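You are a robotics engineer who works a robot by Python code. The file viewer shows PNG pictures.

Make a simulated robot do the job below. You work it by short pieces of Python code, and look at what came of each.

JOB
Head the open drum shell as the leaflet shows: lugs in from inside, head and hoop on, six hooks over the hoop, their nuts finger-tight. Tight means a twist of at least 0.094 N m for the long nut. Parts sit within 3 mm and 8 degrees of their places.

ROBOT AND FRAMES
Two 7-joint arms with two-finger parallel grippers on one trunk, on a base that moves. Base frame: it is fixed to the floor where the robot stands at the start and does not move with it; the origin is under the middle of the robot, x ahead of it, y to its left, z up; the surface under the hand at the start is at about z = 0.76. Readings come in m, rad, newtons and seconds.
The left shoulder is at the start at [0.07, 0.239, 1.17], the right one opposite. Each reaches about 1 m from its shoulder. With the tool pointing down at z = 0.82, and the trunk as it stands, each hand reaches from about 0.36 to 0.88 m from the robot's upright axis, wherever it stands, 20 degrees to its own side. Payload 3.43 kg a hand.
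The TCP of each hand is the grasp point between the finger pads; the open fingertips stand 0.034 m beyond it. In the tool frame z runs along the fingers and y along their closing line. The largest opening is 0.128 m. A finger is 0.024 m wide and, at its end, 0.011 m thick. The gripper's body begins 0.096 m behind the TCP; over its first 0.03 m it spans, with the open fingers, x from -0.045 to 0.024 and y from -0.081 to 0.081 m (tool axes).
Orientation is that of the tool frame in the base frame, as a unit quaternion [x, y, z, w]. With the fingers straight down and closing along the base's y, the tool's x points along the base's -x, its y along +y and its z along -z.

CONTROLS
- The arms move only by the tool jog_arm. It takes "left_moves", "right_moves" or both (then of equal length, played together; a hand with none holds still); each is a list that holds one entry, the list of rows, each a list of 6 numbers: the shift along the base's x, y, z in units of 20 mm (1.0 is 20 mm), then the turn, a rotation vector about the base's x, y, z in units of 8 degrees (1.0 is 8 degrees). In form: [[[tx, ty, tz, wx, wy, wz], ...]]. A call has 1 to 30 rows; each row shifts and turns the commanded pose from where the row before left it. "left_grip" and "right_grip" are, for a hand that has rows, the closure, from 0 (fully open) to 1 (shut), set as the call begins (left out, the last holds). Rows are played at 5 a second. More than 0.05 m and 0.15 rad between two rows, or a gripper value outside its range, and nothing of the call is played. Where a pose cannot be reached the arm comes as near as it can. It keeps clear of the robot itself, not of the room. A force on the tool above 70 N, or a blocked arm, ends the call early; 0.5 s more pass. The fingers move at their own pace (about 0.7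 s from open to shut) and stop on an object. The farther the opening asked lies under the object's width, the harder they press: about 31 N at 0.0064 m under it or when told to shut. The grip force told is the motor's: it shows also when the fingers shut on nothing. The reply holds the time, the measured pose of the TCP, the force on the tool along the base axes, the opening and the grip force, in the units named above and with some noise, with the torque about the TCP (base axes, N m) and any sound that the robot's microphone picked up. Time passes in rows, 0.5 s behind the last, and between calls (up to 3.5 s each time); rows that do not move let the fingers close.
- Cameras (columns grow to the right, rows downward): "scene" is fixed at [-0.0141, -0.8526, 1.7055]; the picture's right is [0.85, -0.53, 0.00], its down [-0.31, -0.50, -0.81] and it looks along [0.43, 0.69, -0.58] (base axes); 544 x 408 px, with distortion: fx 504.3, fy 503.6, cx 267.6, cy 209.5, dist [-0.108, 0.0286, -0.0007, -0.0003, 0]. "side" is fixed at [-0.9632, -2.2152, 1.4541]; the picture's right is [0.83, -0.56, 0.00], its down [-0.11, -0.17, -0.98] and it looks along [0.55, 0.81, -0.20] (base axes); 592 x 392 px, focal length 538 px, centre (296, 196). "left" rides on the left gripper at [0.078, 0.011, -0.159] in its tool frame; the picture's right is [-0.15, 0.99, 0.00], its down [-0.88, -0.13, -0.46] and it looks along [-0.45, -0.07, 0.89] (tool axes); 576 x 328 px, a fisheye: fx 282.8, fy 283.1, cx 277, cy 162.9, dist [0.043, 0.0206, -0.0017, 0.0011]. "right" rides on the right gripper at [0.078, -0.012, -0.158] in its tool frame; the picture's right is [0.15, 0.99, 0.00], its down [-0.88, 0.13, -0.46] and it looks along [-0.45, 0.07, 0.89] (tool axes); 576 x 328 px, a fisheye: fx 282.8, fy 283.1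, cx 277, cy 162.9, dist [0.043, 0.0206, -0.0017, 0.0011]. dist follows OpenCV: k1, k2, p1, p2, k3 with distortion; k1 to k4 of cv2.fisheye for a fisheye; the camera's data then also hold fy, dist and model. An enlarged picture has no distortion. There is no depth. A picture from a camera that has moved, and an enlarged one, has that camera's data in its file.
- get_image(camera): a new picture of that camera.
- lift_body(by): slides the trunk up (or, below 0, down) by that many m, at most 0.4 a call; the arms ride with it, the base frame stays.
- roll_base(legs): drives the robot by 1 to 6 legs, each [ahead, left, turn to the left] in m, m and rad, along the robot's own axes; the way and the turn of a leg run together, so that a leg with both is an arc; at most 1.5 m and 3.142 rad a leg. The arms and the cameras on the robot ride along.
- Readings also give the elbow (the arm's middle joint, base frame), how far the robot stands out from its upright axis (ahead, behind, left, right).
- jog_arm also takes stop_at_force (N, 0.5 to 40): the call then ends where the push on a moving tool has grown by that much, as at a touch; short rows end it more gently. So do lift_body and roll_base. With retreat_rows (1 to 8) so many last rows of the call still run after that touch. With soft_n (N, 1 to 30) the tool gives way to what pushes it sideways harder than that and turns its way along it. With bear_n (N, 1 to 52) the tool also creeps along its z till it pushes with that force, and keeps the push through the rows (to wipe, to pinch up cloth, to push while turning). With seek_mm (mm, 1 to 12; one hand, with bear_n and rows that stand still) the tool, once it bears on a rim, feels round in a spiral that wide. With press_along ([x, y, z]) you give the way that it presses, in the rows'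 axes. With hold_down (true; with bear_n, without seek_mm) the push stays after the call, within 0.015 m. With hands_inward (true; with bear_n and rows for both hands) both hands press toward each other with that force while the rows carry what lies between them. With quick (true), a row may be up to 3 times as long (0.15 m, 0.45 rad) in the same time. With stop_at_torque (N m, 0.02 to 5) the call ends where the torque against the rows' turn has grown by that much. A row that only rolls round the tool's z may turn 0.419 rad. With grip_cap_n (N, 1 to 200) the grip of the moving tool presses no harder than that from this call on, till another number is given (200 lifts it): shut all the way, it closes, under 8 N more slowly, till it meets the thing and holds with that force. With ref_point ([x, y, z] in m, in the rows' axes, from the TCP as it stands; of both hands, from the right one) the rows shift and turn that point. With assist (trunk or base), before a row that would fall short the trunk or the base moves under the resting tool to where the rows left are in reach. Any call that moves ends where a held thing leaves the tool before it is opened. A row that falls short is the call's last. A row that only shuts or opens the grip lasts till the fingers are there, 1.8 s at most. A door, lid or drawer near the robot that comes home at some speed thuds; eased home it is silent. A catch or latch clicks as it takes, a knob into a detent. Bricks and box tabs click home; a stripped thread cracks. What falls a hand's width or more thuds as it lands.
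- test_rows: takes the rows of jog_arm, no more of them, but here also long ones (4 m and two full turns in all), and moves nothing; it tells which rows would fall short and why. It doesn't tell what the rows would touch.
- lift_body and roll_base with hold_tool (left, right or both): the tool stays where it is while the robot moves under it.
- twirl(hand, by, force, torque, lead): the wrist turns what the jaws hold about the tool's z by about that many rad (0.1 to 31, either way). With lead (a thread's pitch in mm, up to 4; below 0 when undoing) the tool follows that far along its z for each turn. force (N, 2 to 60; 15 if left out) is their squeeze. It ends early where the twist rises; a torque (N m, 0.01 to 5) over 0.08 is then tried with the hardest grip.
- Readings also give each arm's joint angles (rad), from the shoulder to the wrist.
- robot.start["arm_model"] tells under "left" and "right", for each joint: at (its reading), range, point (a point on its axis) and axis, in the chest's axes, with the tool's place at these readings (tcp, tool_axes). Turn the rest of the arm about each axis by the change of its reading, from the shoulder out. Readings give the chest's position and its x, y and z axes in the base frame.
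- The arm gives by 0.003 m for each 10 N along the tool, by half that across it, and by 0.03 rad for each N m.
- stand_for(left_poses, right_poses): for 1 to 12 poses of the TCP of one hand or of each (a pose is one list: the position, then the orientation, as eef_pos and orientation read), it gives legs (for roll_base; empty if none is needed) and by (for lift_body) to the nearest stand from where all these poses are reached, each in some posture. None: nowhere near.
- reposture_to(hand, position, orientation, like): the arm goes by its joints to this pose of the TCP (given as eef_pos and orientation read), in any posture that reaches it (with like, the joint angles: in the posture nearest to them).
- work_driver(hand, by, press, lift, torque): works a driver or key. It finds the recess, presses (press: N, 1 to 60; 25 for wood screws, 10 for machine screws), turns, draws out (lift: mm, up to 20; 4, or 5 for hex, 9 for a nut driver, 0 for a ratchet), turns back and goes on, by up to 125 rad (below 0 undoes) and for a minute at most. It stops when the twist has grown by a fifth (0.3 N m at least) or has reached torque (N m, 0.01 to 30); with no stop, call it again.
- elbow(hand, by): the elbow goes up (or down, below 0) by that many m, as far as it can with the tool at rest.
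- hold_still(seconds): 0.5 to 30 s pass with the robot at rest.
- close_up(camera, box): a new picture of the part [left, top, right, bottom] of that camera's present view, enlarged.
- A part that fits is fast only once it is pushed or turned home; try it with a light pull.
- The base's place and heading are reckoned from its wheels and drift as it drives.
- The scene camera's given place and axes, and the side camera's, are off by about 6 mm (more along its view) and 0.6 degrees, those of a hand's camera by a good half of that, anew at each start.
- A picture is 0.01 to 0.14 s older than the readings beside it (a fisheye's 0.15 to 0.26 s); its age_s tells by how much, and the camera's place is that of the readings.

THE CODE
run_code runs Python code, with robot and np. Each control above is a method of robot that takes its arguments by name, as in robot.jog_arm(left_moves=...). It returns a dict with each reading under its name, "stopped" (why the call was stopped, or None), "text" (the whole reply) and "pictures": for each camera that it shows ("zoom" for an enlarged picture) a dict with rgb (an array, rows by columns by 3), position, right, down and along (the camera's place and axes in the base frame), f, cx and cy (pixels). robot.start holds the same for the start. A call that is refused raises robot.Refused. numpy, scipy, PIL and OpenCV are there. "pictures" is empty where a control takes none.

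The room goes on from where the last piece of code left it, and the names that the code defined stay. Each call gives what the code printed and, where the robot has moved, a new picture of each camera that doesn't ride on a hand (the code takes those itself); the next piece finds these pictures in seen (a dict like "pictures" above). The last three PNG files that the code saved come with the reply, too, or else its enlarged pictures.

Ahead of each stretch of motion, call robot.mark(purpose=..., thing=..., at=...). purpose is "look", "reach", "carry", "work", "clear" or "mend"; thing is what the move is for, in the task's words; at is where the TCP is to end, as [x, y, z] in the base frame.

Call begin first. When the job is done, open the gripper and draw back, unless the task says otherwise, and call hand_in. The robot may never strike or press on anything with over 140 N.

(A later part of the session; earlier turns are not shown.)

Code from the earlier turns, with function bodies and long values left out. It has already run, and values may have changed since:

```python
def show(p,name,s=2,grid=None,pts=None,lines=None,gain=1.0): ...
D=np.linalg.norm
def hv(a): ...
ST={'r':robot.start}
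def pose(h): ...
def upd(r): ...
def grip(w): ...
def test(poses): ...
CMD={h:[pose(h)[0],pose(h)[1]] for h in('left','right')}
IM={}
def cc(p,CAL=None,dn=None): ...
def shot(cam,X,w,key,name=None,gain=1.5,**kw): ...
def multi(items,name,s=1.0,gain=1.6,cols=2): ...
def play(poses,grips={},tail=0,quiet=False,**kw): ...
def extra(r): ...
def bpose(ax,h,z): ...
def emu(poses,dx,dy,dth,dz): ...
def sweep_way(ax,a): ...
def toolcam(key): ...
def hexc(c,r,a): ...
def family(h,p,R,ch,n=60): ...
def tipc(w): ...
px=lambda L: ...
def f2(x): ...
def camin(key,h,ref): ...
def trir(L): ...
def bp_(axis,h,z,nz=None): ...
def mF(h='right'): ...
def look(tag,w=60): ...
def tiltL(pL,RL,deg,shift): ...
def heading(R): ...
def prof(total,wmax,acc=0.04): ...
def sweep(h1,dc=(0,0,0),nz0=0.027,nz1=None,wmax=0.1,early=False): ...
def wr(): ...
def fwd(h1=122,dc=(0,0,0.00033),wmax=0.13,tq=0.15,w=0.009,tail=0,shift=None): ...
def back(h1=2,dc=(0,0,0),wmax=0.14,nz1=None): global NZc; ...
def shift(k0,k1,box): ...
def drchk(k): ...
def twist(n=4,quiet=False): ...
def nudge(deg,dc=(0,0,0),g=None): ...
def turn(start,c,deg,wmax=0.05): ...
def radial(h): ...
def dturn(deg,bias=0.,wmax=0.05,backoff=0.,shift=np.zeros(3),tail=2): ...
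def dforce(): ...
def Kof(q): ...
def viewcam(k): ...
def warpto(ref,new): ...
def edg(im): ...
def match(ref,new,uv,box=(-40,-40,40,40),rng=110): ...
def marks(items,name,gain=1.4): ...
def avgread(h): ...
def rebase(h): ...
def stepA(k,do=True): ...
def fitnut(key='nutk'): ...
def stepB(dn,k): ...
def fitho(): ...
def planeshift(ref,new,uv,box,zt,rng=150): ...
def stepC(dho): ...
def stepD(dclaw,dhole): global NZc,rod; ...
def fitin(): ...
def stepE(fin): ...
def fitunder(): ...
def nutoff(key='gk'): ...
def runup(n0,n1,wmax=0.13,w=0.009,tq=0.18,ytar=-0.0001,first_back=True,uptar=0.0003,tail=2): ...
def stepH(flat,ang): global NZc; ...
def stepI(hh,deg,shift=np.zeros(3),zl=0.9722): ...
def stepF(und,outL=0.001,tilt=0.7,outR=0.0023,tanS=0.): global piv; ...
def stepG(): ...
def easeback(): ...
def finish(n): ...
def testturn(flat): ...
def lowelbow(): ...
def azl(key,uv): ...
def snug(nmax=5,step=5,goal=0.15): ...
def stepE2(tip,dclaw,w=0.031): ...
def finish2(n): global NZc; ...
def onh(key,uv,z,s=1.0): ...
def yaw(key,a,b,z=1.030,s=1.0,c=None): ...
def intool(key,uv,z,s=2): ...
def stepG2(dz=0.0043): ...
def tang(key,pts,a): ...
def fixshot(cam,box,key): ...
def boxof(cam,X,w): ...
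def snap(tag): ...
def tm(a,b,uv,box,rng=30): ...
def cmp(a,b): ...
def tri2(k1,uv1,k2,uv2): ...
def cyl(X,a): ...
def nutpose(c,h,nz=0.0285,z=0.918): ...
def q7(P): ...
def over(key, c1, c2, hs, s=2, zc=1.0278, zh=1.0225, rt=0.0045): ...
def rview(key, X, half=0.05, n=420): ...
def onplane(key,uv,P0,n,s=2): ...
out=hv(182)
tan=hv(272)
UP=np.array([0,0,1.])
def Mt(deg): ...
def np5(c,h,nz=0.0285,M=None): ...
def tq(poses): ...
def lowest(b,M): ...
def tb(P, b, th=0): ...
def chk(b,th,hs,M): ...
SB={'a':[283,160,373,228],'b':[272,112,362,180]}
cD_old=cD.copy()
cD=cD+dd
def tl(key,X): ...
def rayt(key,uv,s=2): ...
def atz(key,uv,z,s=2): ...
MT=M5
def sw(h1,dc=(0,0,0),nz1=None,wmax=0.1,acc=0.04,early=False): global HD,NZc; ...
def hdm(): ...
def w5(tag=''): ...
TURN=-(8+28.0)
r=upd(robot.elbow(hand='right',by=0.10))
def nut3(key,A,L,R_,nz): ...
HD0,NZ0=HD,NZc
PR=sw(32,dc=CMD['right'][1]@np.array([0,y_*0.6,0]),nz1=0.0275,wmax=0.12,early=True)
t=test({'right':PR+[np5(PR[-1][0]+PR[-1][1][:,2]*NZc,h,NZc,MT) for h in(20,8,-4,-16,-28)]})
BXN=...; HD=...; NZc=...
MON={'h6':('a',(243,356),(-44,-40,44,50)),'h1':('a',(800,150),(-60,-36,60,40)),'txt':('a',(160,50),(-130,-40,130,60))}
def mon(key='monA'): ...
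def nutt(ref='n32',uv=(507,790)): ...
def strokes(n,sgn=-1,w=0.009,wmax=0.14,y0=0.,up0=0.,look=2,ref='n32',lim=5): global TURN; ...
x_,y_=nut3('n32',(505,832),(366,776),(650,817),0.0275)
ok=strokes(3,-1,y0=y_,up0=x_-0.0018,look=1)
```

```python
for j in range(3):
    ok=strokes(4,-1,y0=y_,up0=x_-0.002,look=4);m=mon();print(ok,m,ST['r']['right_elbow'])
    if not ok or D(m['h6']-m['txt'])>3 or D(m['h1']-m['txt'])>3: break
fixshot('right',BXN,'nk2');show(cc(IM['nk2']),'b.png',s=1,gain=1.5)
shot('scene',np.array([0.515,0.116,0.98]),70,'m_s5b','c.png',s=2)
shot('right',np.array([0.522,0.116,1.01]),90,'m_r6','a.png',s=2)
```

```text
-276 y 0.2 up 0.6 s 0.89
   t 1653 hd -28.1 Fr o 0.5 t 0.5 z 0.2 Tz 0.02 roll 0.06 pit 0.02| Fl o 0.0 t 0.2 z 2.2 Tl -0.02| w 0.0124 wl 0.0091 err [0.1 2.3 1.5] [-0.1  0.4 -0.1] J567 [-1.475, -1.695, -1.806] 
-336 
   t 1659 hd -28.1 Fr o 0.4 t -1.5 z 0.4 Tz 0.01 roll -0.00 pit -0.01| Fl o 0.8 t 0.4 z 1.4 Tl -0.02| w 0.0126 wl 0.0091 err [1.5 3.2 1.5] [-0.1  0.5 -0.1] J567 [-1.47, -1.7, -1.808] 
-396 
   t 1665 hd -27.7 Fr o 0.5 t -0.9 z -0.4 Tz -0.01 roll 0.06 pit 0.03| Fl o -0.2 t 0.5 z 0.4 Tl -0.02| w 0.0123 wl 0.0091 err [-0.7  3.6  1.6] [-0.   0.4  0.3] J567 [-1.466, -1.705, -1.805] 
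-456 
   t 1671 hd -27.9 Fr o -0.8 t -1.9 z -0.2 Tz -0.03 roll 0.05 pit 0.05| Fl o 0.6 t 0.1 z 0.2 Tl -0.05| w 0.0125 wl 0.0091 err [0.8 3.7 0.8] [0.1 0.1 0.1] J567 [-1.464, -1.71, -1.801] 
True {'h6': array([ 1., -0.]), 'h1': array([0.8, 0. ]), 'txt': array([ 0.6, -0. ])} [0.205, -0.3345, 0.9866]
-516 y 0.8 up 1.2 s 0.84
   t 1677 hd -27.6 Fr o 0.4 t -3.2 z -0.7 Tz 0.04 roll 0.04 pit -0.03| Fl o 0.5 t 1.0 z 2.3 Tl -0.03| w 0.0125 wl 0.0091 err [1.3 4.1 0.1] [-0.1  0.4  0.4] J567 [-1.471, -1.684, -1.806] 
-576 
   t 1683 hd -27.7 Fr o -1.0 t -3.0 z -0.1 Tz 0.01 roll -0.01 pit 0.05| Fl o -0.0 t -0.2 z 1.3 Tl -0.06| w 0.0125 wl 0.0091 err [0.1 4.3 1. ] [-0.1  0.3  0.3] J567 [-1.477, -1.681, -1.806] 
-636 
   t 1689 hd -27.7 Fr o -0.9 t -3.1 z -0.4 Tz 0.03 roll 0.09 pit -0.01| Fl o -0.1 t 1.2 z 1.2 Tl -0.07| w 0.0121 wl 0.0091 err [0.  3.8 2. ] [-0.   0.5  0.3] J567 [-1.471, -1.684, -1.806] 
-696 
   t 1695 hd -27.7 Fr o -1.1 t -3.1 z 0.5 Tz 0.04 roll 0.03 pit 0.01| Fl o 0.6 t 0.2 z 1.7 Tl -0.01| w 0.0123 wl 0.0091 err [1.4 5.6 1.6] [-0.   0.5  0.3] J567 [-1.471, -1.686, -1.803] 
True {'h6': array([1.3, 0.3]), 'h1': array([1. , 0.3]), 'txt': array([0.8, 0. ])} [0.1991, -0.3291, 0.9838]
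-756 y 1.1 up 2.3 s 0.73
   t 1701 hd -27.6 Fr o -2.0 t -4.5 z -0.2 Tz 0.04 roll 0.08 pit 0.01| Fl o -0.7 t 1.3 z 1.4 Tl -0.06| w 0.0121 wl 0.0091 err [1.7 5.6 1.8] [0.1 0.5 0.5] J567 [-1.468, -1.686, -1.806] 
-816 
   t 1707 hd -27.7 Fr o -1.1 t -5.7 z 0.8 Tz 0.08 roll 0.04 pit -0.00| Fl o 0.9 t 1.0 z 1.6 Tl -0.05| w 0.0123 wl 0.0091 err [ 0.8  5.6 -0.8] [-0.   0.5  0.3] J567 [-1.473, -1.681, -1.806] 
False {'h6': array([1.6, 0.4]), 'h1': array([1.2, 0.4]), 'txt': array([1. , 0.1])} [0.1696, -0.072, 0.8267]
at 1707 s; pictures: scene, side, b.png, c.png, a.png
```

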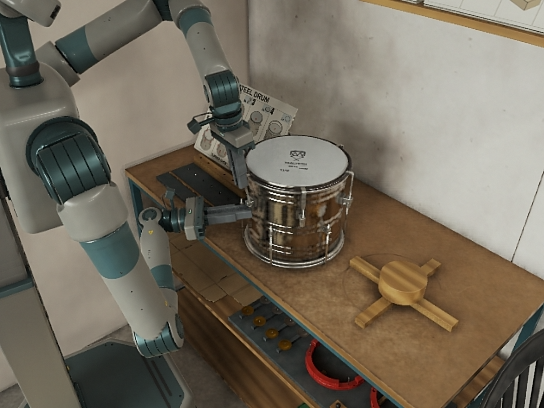

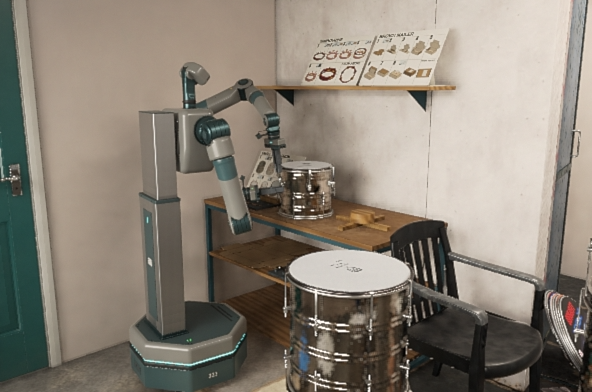

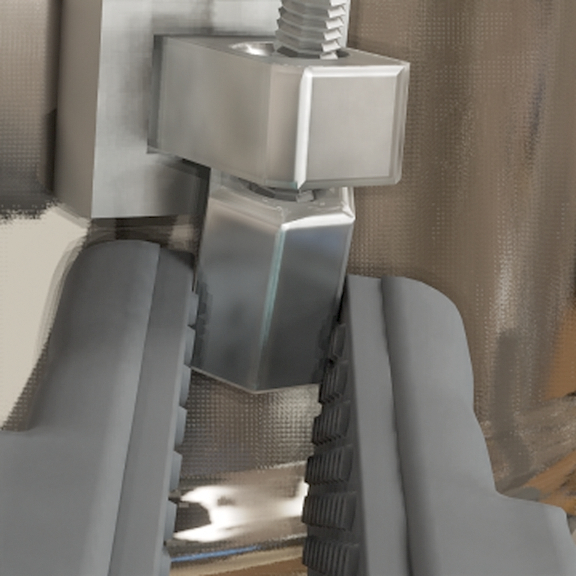

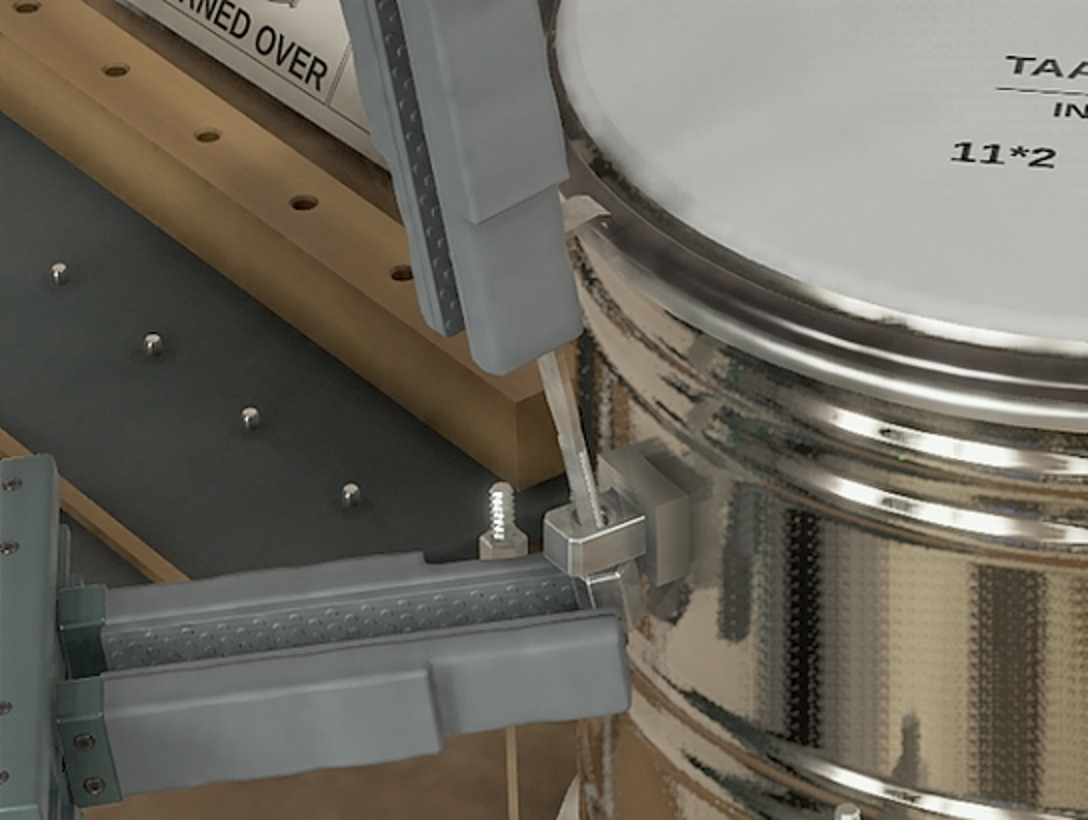

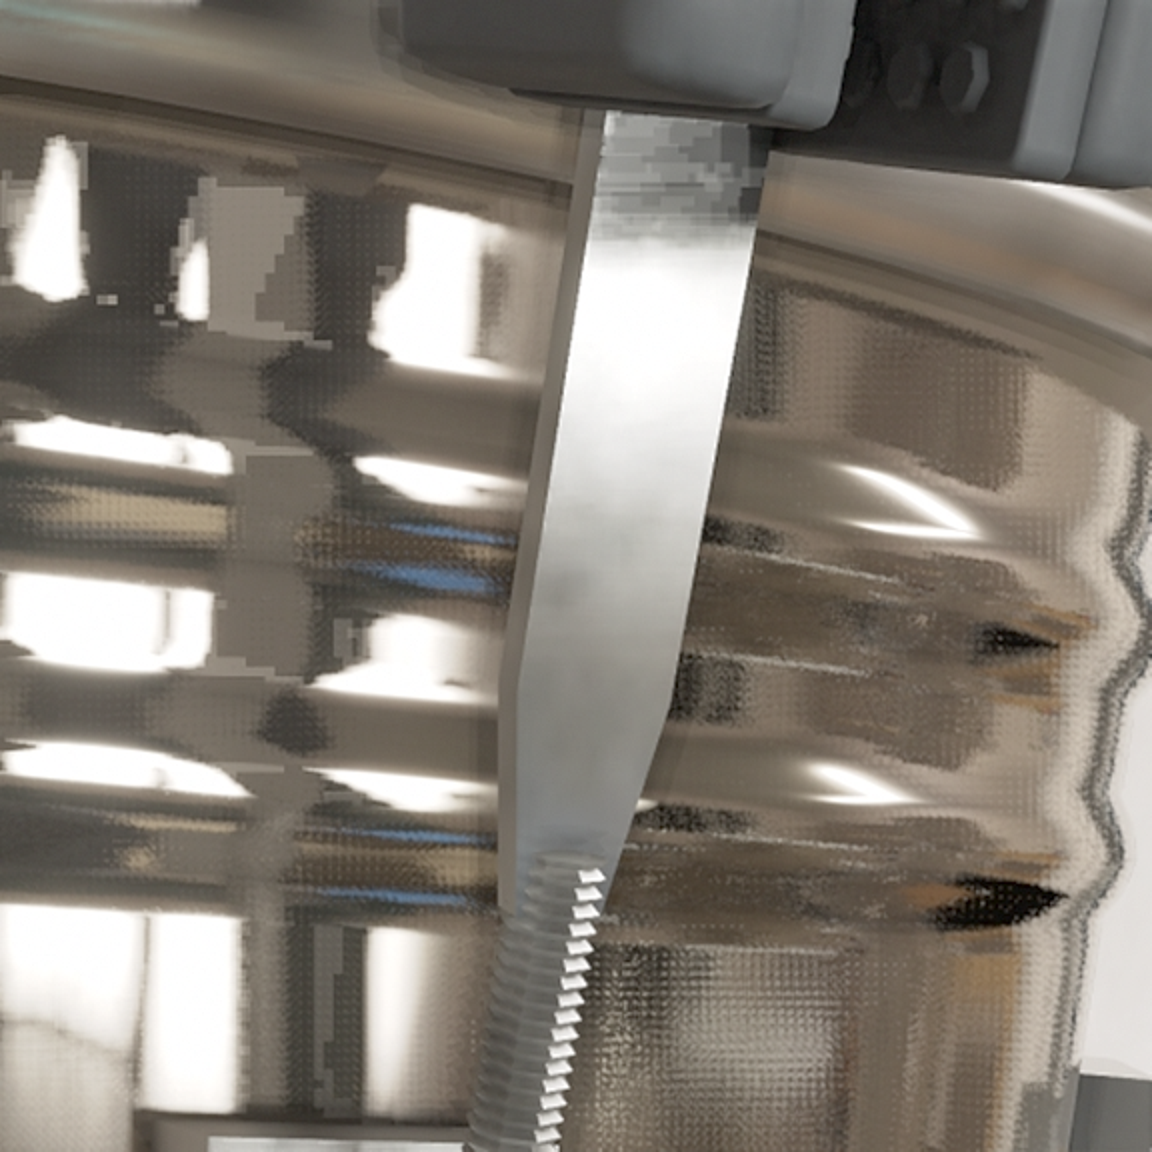

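```python
def fcorr(lim=0.0018):
    F=mF();d=F*[1,1,0]*0.0003;n=D(d)
    return d*min(1,lim/max(n,1e-9))*(D(F[:2])>1.0)
def strokes2(n,sgn,w=0.009,wmax=0.14,lim=6,dz=0.,tq=None):
    """starts and ends with the jaws shut at a stroke's end"""
    global TURN
    a,b_=(32,-28) if sgn<0 else (-28,32)
    for k in range(n):
        p,R=CMD['right'];dc=fcorr()*0.8+MT[:,2]*dz*(k==0)
        r=play({'right':[(p,R)]+sw(a,dc=dc,wmax=wmax,acc=0.06,early=True)},{'right':grip(0.020)},quiet=True)
        if r['stopped'] or D(mF())>4: w5('back');return False
        p,R=CMD['right']
        r=play({'right':[(p,R)]+sw(b_,dc=sgn*MT[:,2]*0.000133,wmax=wmax,acc=0.06)},{'right':grip(w)},quiet=True);TURN+=sgn*60;w5('%d'%TURN)
        if r['stopped'] or D(mF())>lim or not 0.011<r['right_gripper_width']<0.0134: return False
    return True
ok=strokes2(3,-1,dz=0.0005);print(ok,mon())
fixshot('right',BXN,'nk2');show(cc(IM['nk2']),'b.png',s=2,gain=1.5)
BXL=boxof('left',pose('left')[0]+pose('left')[1]@np.array([-0.014,0,0.018]),100)
fixshot('left',BXL,'lk1');show(cc(IM['lk1']),'a.png',s=2,gain=1.5)
BXS=boxof('scene',np.array([0.525,0.116,0.99]),68);BXS=[BXS[0]-11,BXS[1],BXS[2]+11,BXS[3]]
fixshot('scene',BXS,'sk1');show(cc(IM['sk1']),'c.png',s=2,gain=1.3)
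```

```text
-876 t 1713 hd -27.8 Fr o -0.7 t -0.9 z 0.4 Tz 0.03 roll 0.04 pit -0.07| Fl o 1.4 t 0.4 z 0.9 Tl -0.01| w 0.0124 wl 0.0091 err [1.4 3.8 0.3] [0.  0.4 0.2] J567 [-1.475, -1.674, -1.806] 
-936 t 1719 hd -28.0 Fr o -1.3 t -1.9 z 0.3 Tz 0.01 roll 0.07 pit -0.10| Fl o 1.8 t 0.9 z 0.9 Tl -0.06| w 0.0125 wl 0.0091 err [ 1.2  3.2 -0.4] [0.1 0.4 0.1] J567 [-1.477, -1.676, -1.805] 
-996 t 1724 hd -27.8 Fr o -0.1 t 0.1 z 0.0 Tz 0.01 roll 0.10 pit 0.03| Fl o -0.9 t -0.5 z 0.5 Tl -0.02| w 0.0124 wl 0.0091 err [-0.5  1.6  0. ] [0.  0.3 0.2] J567 [-1.47, -1.689, -1.803] 
True {'h6': array([1.8, 0.6]), 'h1': array([1.4, 0.5]), 'txt': array([1.2, 0.1])}
at 1724 s; pictures: scene, side, b.png, a.png, c.png
```

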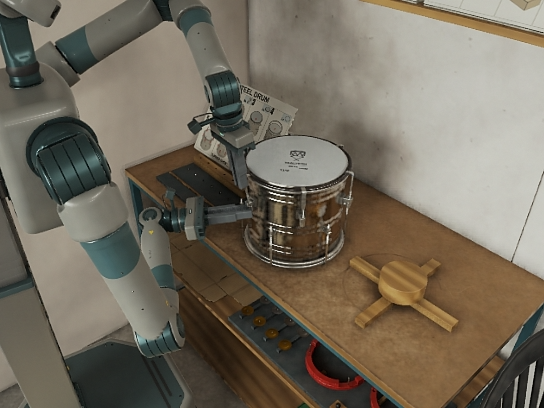

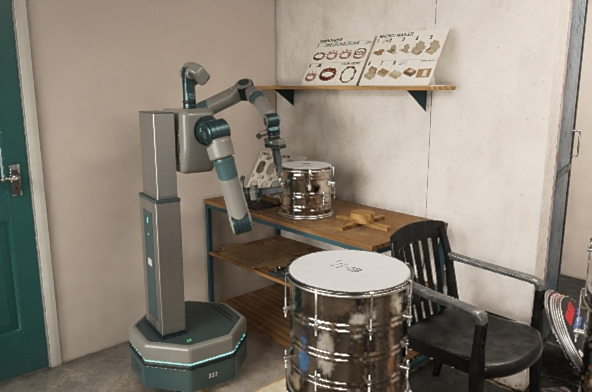

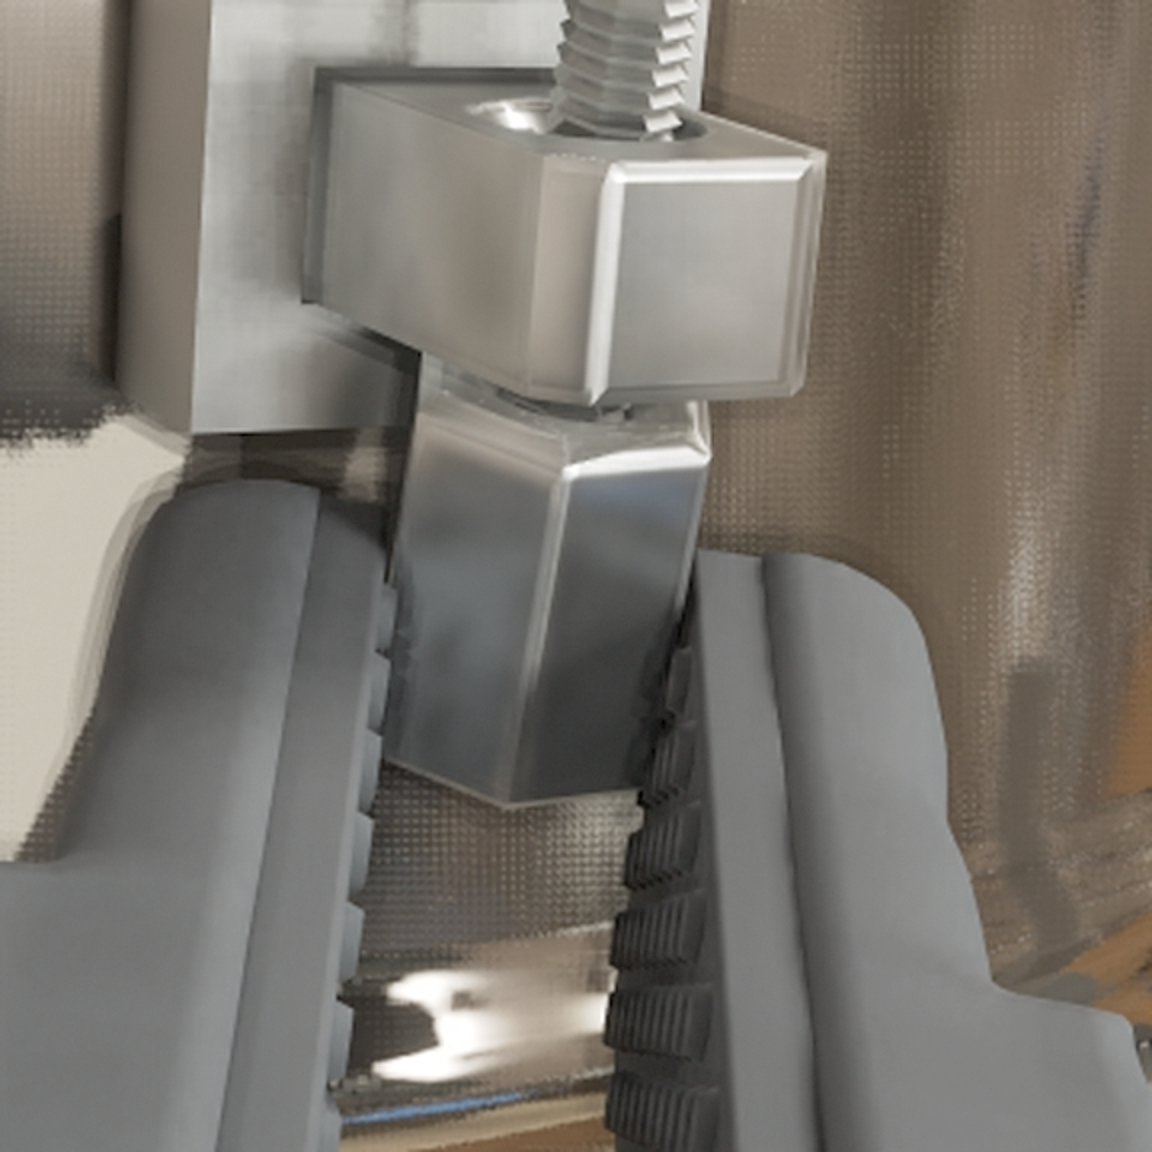

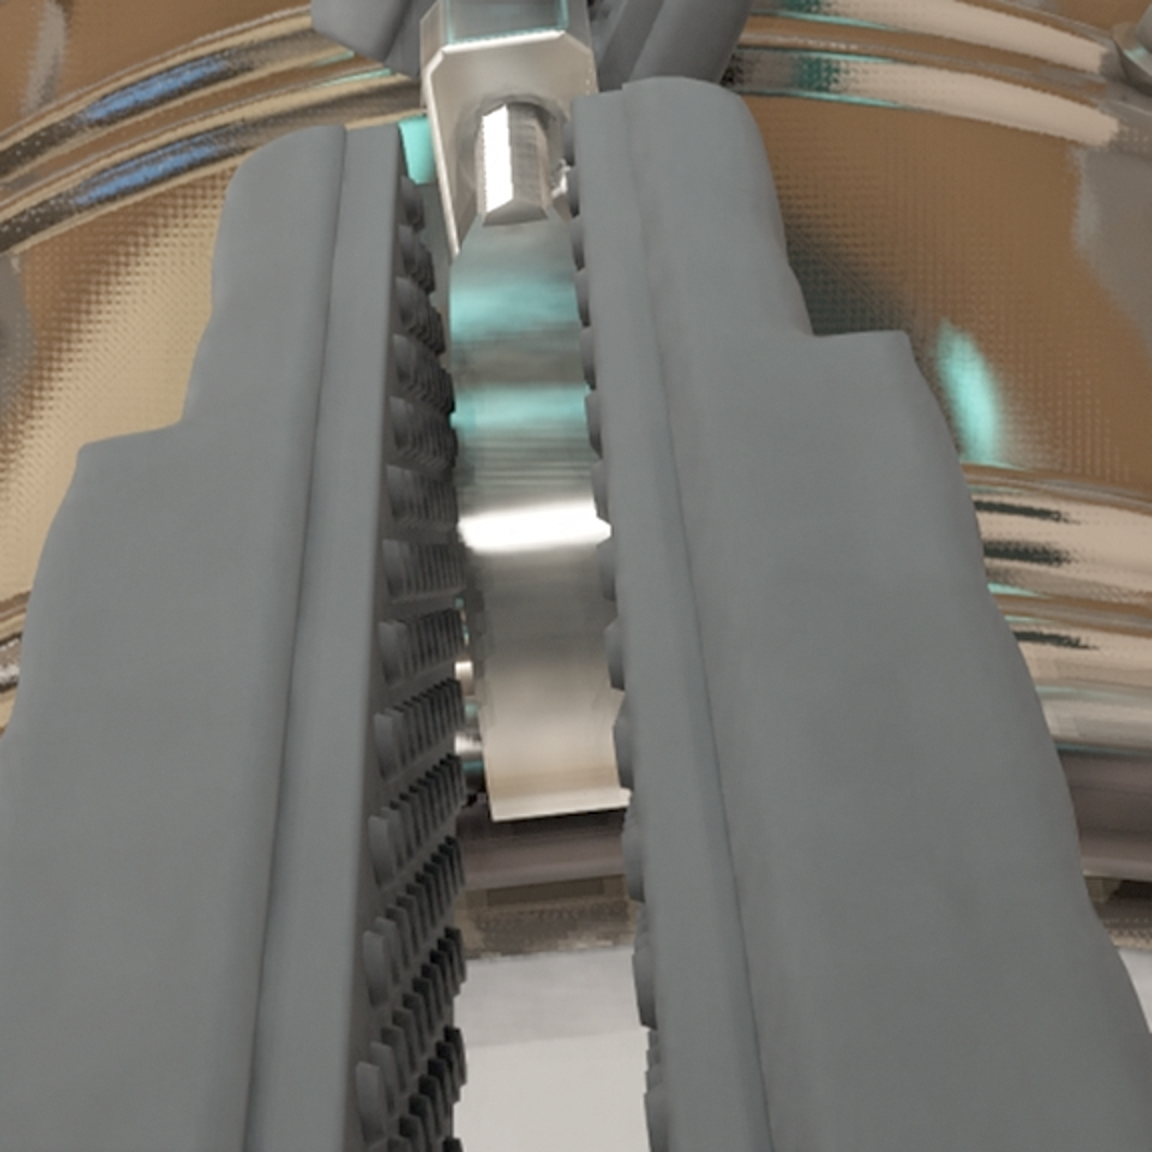

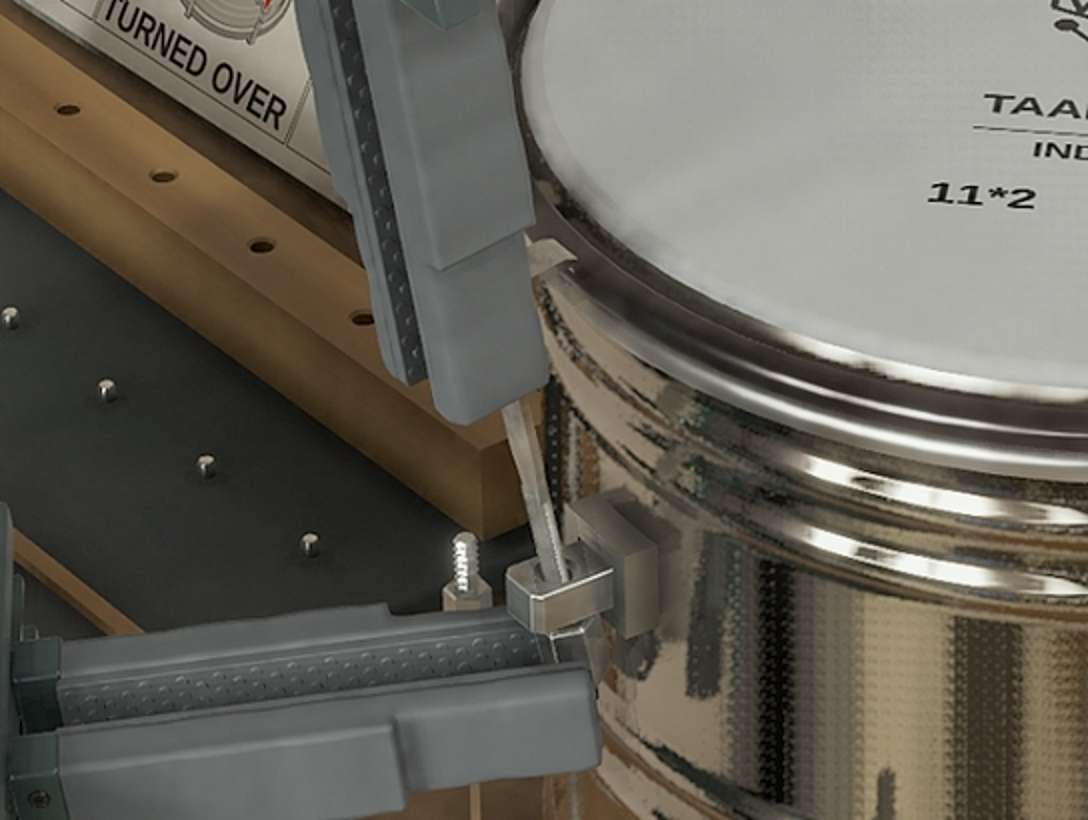

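```python
for key,pts in [('m_l1',[('lug edge L',(513,137),0.9465),('lug edge R',(617,124),0.9465),('hole outer',(575,176),0.9465),('boss L',(479,396),0.953),('boss R',(729,371),0.953),('tip L',(581,755),1.0255),('hoop in',(640,878),1.03)]),
                ('lk1',[('lug edge L',(442,50),0.9465),('lug edge R',(565,35),0.9465),('hole outer',(518,93),0.9465),('tip L',(494,821),1.0255),('hoop in',(560,953),1.03)])]:
    for nm,uv,z in pts: print(key,nm,cyl(onh(key,uv,z,2),182))
def onT(key,uv,t): return onplane(key,uv,np.r_[cD[:2],0]+tan*t,tan)
for key,pts in [('m_r4',[('boss low corner',(249,456),-0.0117),('lug side at boss',(382,335),-0.0065),('lug side top at boss',(390,105),-0.0065),('lug chamfer low',(636,440),-0.0065),('lug chamfer top',(652,195),-0.0065)]),
                ('nk2',[('boss low corner',(191,435),-0.0117),('lug side at boss',(322,305),-0.0065),('lug side top at boss',(334,82),-0.0065),('lug chamfer low',(527,397),-0.0065),('lug chamfer top',(544,155),-0.0065)])]:
    for nm,uv,t in pts: print(key,nm,cyl(onT(key,uv,t),182))
p,R=pose('right');print('nut by right hand',cyl(p+R[:,2]*0.0275,182),'cmd',cyl(CMD['right'][0]+CMD['right'][1][:,2]*NZc,182))
print('left',cyl(pose('left')[0],182),'cmd',cyl(CMD['left'][0],182))
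for nm,a,z in [('tip',(494,821),0.0168),('sh',(461,535),0.016),('rod top',(515,222),0.068)]: print(nm,(atz('lk1',a,z)*1e3).round(1))
for nm,a,z in [('tip',(535,889),0.0168),('sh',(488,578),0.016),('rod top',(548,197),0.068)]: print('before',nm,(atz('m_l3',a,z)*1e3).round(1))
```

```text
m_l1 lug edge L r 167.9 t 4.5 z 946.5
m_l1 lug edge R r 167.9 t -5.4 z 946.5
m_l1 hole outer r 163.3 t -0.9 z 946.5
m_l1 boss L r 144.7 t 10.9 z 953.0
m_l1 boss R r 144.1 t -13.5 z 953.0
m_l1 tip L r 149.4 t 2.8 z 1025.5
m_l1 hoop in r 140.3 t -0.7 z 1030.0
lk1 lug edge L r 164.1 t 6.0 z 946.5
lk1 lug edge R r 164.2 t -4.0 z 946.5
lk1 hole outer r 159.5 t 0.3 z 946.5
lk1 tip L r 148.1 t 5.5 z 1025.5
lk1 hoop in r 140.4 t 2.2 z 1030.0
m_r4 boss low corner r 145.7 t -11.7 z 931.7
m_r4 lug side at boss r 148.1 t -6.5 z 937.6
m_r4 lug side top at boss r 147.5 t -6.5 z 947.8
m_r4 lug chamfer low r 170.9 t -6.5 z 938.1
m_r4 lug chamfer top r 170.6 t -6.5 z 948.1
nk2 boss low corner r 144.3 t -11.7 z 931.3
nk2 lug side at boss r 146.5 t -6.5 z 937.5
nk2 lug side top at boss r 146.4 t -6.5 z 947.5
nk2 lug chamfer low r 165.3 t -6.5 z 937.5
nk2 lug chamfer top r 165.1 t -6.5 z 947.5
nut by right hand r 155.3 t 1.1 z 915.3 cmd r 154.9 t 2.9 z 915.4
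left r 181.2 t -0.8 z 1038.8 cmd r 180.4 t 1.2 z 1038.9
tip [-29.4  -5.6  16.8]
sh [-8.7 -4.6 16. ]
rod top [-8.5 -0.5 68. ]
before tip [-28.7  -4.9  16.8]
before sh [-8.5 -4.5 16. ]
before rod top [-6.  -0.1 68. ]
at 1724 s; pictures: none, as the robot has not moved
```

```python
def rig(steps,**kw):
    """steps: list of (pivot, dtilt_deg, shift); moves both hands as one body; returns reply"""
    global MT
    P={'left':[],'right':[]};cur={h:tuple(CMD[h]) for h in P};M=np.eye(3)
    for piv_,dt,sh,n in steps:
        st=dict(cur)
        for f_ in np.linspace(0,1,n+1)[1:]:
            Q=Mt(dt*f_)
            for h in P:
                cur[h]=(piv_+Q@(st[h][0]-piv_)+np.array(sh)*f_,Q@st[h][1]);P[h].append(cur[h])
        M=Mt(dt)@M
    r=play(P,quiet=True,**kw);MT=M@MT
    return r
def pt(r_,z): return np.r_[(cD+out*r_+tan*0.0015)[:2],z]
robot.mark(purpose='mend',thing='hook 5 (lift its claw back over the hoop)',at=[float(v) for v in pt(0.168,1.042)])
r=rig([(pt(0.1555,0.935),0,UP*0.0016,2),(pt(0.1555,0.9366),-2.4,UP*0.0002,4)],tail=2,stop_at_force=9);w5('cross')
fixshot('left',BXL,'lk2');show(cc(IM['lk2']),'a.png',s=2,gain=1.5)
fixshot('scene',BXS,'sk2');show(cc(IM['sk2']),'c.png',s=2,gain=1.3)
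fixshot('right',BXN,'nk3');show(cc(IM['nk3']),'b.png',s=1,gain=1.5)
print([ (k,np.round(IM[k]['tcp'],3).tolist()) for k in IM if IM[k].get('cam')=='left' and 'tcp' in IM[k] and 1.035<IM[k]['tcp'][2]<1.05][-25:])
```

```text
cross t 1727 hd -27.8 Fr o 0.3 t -0.3 z -0.1 Tz 0.03 roll 0.06 pit -0.01| Fl o -0.5 t 0.3 z -2.0 Tl 0.00| w 0.0124 wl 0.0091 err [ 1.4  3.8 -0.6] [0.1 0.3 0.2] J567 [-1.442, -1.691, -1.852] 
[('k0', [0.591, 0.259, 1.042]), ('in_l1', [0.598, -0.023, 1.043]), ('in5l', [0.601, -0.023, 1.048]), ('s13l', [0.6, -0.025, 1.043]), ('uk_l', [0.598, -0.023, 1.044]), ('g3l', [0.597, -0.024, 1.042]), ('g4l', [0.597, -0.023, 1.042]), ('g5l', [0.597, -0.024, 1.042]), ('pl5', [0.598, -0.022, 1.044]), ('h3b', [0.757, 0.265, 1.044]), ('h3c', [0.759, 0.266, 1.045]), ('h3d', [0.758, 0.266, 1.045]), ('h3e', [0.759, 0.266, 1.045]), ('pl6', [0.598, -0.023, 1.044]), ('pl6b', [0.598, -0.022, 1.044]), ('pl6c', [0.6, -0.022, 1.042]), ('pl6d', [0.6, -0.022, 1.042]), ('pl6e', [0.601, -0.023, 1.042]), ('n1l2', [0.765, -0.022, 1.041]), ('m_l2', [0.499, 0.114, 1.038]), ('m_l3', [0.499, 0.116, 1.039]), ('lk1', [0.5, 0.115, 1.038]), ('lk2', [0.503, 0.116, 1.04])]
at 1727 s; pictures: scene, side, a.png, c.png, b.png
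```

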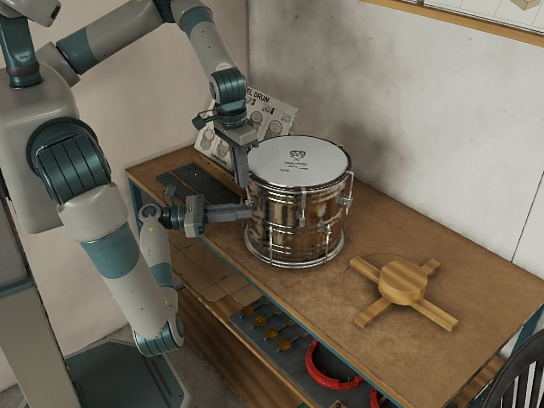

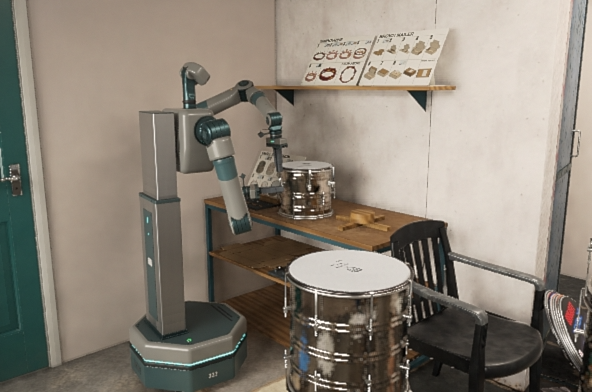

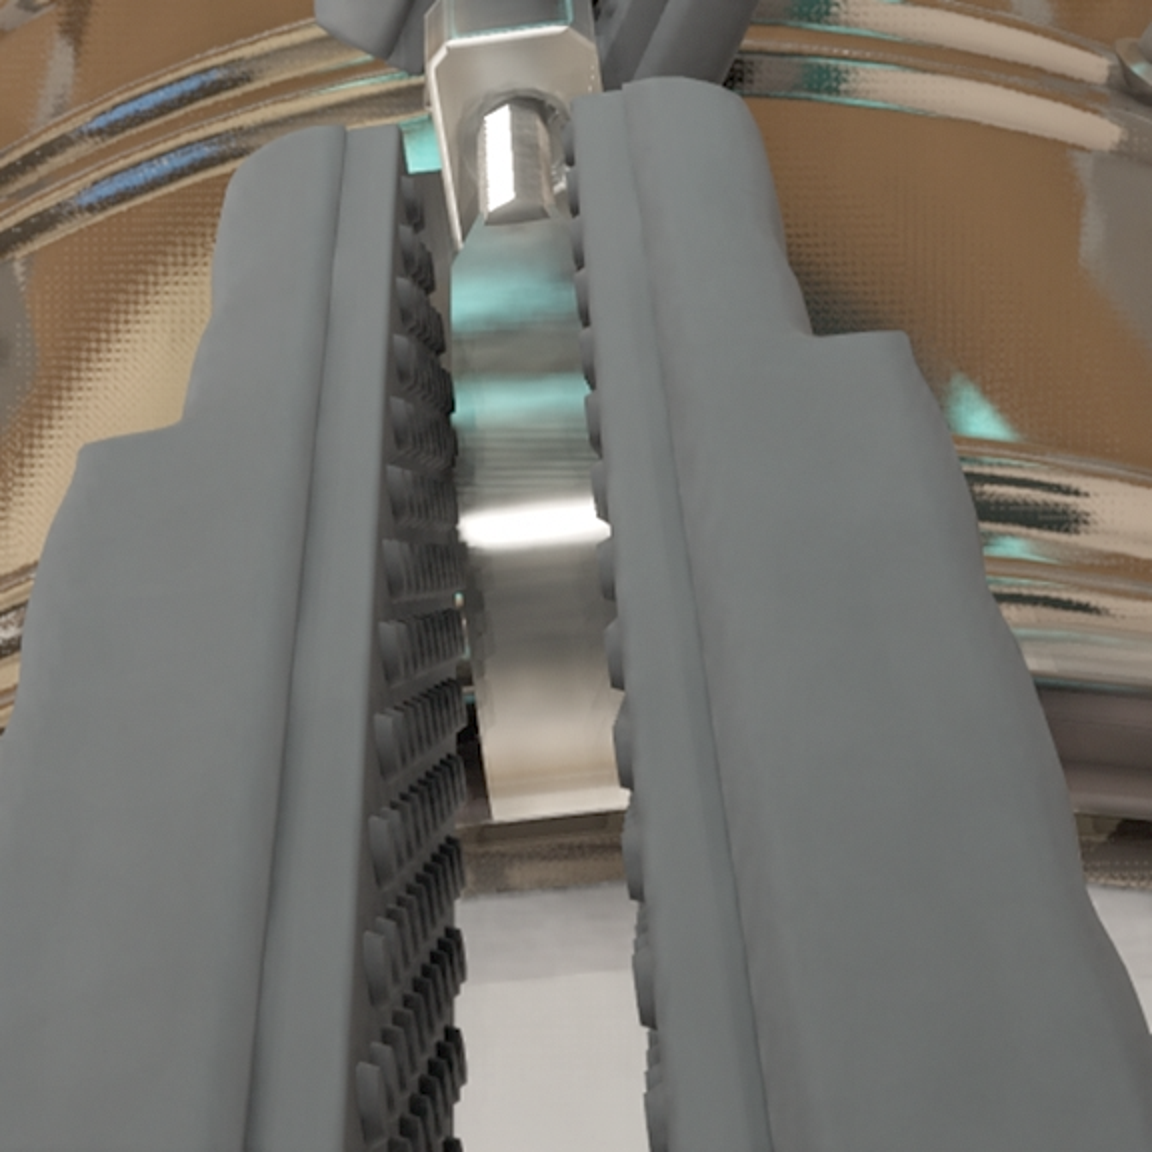

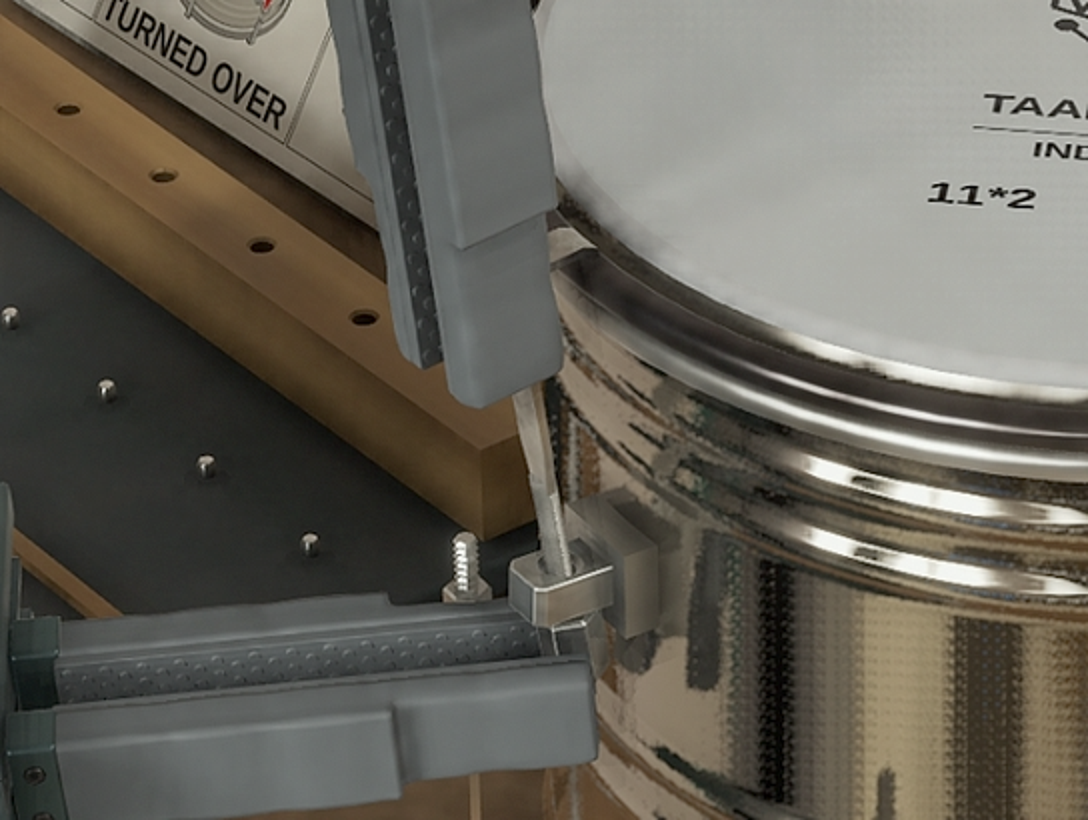

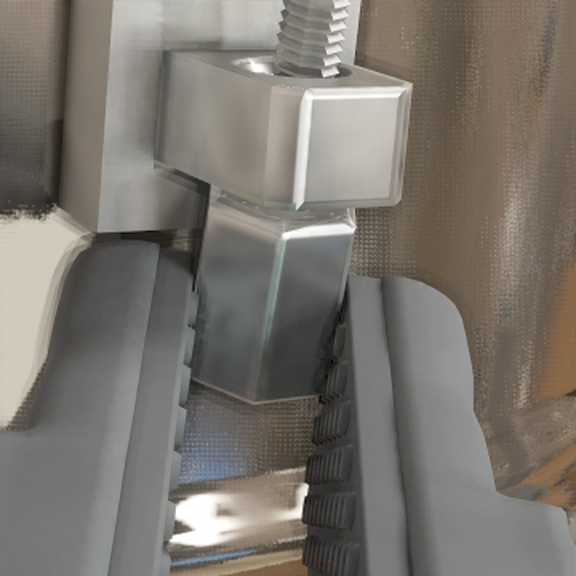

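```python
multi([cc(IM[k]) for k in('g5l','pl6','pl6e','lk2')],'a.png',s=1.0,gain=1.5,cols=2)
for nm,uv,z in [('lug edge L',(447,44),0.9475),('hole outer',(522,88),0.9475),('tip L',(494,820),1.027),('head edge',(560,890),1.03),('hoop inner',(1120,815),1.026)]: print(nm,cyl(onh('lk2',uv,z,2),182))
```

```text
lug edge L r 164.3 t 4.4 z 947.5
hole outer r 159.7 t -1.2 z 947.5
tip L r 145.4 t 4.4 z 1027.0
head edge r 141.7 t 0.7 z 1030.0
hoop inner r 139.8 t -35.3 z 1026.0
at 1727 s; pictures: a.png
```

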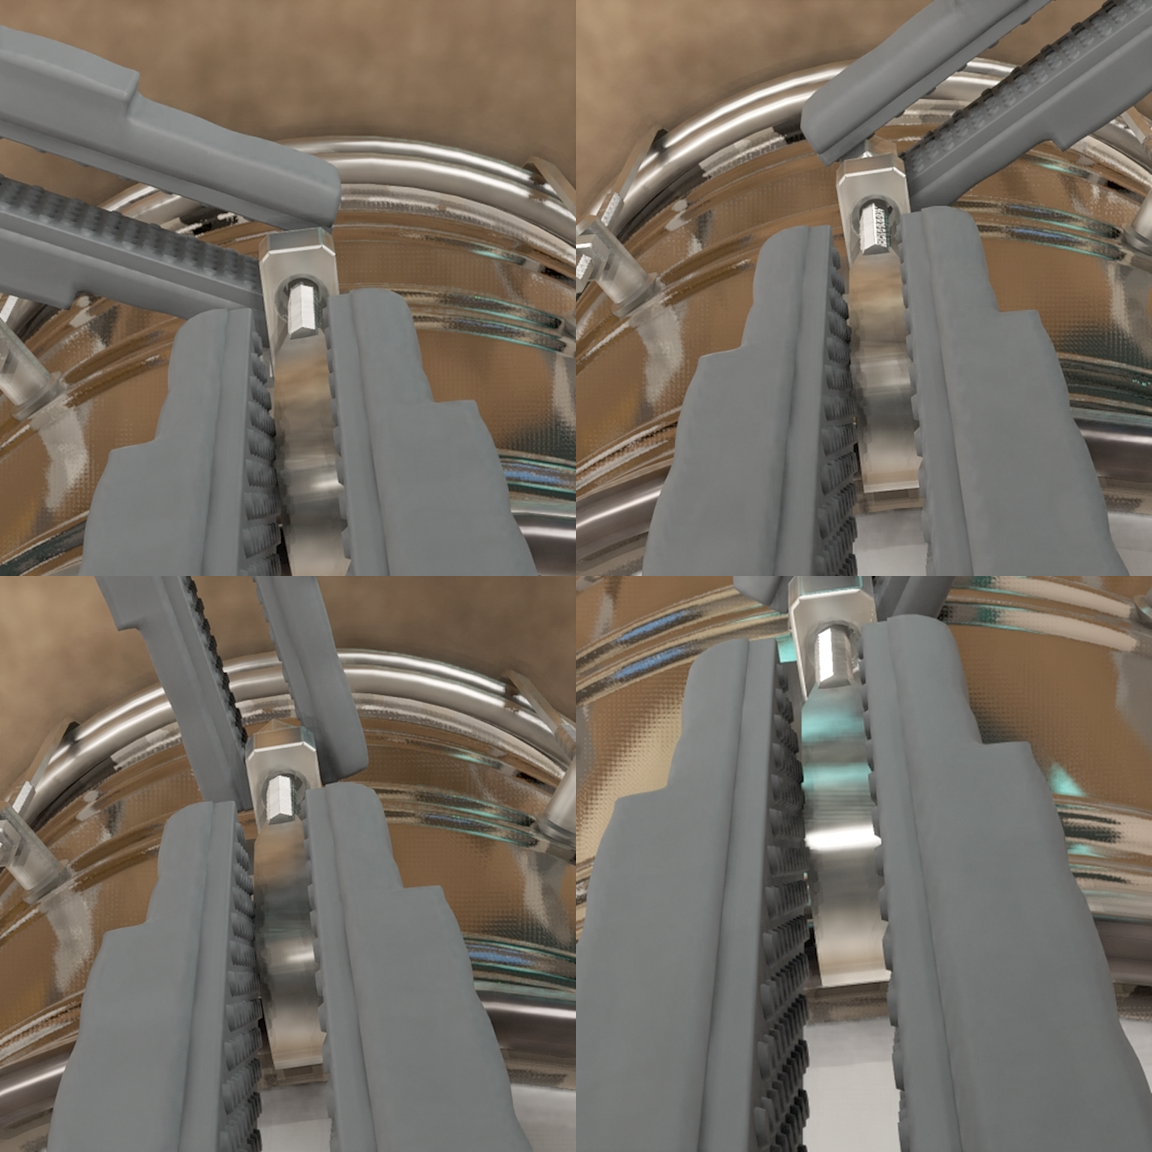

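```python
def rz(key,uv,s,c,a,z):
    X=onh(key,uv,z,s);return (X-c)@hv(a)*1e3
def Rr(key,uv,s,c,z):
    X=onh(key,uv,z,s);return D((X-c)[:2])*1e3
for key,tip,edge,hole,lug,s,c,a in [('pl6',(314,491),(314,511),(298,197),(296,171),1,cD_old,242),('pl6e',(297,491),(297,512),(280,194),(280,170),1,cD_old,242),('lk2',(560,815),(560,890),(520,88),(505,36),2,cD,182)]:
    k=IM[key]
    print(key,'tcp R %.1f z %.1f'%(D((k['tcp']-c)[:2])*1e3,k['tcp'][2]*1e3),'tip@1.026 %.1f'%rz(key,tip,s,c,a,1.026),'edge@1.026 %.1f'%rz(key,edge,s,c,a,1.026),'hole %.1f'%rz(key,hole,s,c,a,0.9475),'lug %.1f'%rz(key,lug,s,c,a,0.9475),'tool',(atz(key,tip,0.0168,s)*1e3).round(1))
```

```text
pl6 tcp R 168.6 z 1043.7 tip@1.026 141.1 edge@1.026 137.5 hole 163.0 lug 168.4 tool [-26.6  -1.8  16.8]
pl6e tcp R 166.9 z 1041.5 tip@1.026 141.5 edge@1.026 137.8 hole 165.2 lug 170.0 tool [-26.7  -1.4  16.8]
lk2 tcp R 176.2 z 1040.2 tip@1.026 144.5 edge@1.026 138.5 hole 159.8 lug 164.4 tool [-29.5  -1.4  16.8]
at 1727 s; pictures: none, as the robot has not moved
```

```python
def rig2(steps,ratio,**kw):
    global MT
    off={'left':np.array([-0.007,0,0.024]),'right':np.array([0.006,0,NZc])}
    P={'left':[],'right':[]};cur={h:(CMD[h][0]+CMD[h][1]@off[h],CMD[h][1]) for h in P};tot=0
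    for piv_,dt,sh,n in steps:
        st=dict(cur)
        for f_ in np.linspace(0,1,n+1)[1:]:
            for h in P:
                cur[h]=(piv_+Mt(dt*f_)@(st[h][0]-piv_)+np.array(sh)*min(1,2*f_),Mt(dt*f_*ratio)@st[h][1]);P[h].append((cur[h][0]-cur[h][1]@off[h],cur[h][1]))
        tot+=dt*ratio
    r=play(P,quiet=True,**kw);MT=Mt(tot)@MT
    return r
r=rig2([(pt(0.1555,0.9366),-2.7,np.zeros(3),3),(pt(0.145,1.028),-3.5,-UP*0.0012,5)],5.1/6.2,tail=2,stop_at_force=9);w5('home');print(MT.round(4))
fixshot('left',BXL,'lk3');show(cc(IM['lk3']),'a.png',s=2,gain=1.5)
fixshot('scene',BXS,'sk3');show(cc(IM['sk3']),'c.png',s=2,gain=1.3)
fixshot('right',BXN,'nk4');show(cc(IM['nk4']),'b.png',s=2,gain=1.5)
```

```text
home t 1729 hd -27.9 Fr o -2.5 t -1.1 z 2.5 Tz -0.01 roll -0.00 pit -0.01| Fl o -4.8 t 0.7 z -2.1 Tl -0.07| w 0.0123 wl 0.0091 err [ 3.4  3.  -0.9] [-0.   0.3  0.1] J567 [-1.398, -1.681, -1.963] 
[[ 1. -0.  0.]
 [-0.  1. -0.]
 [-0.  0.  1.]]
at 1729 s; pictures: scene, side, a.png, c.png, b.png
```

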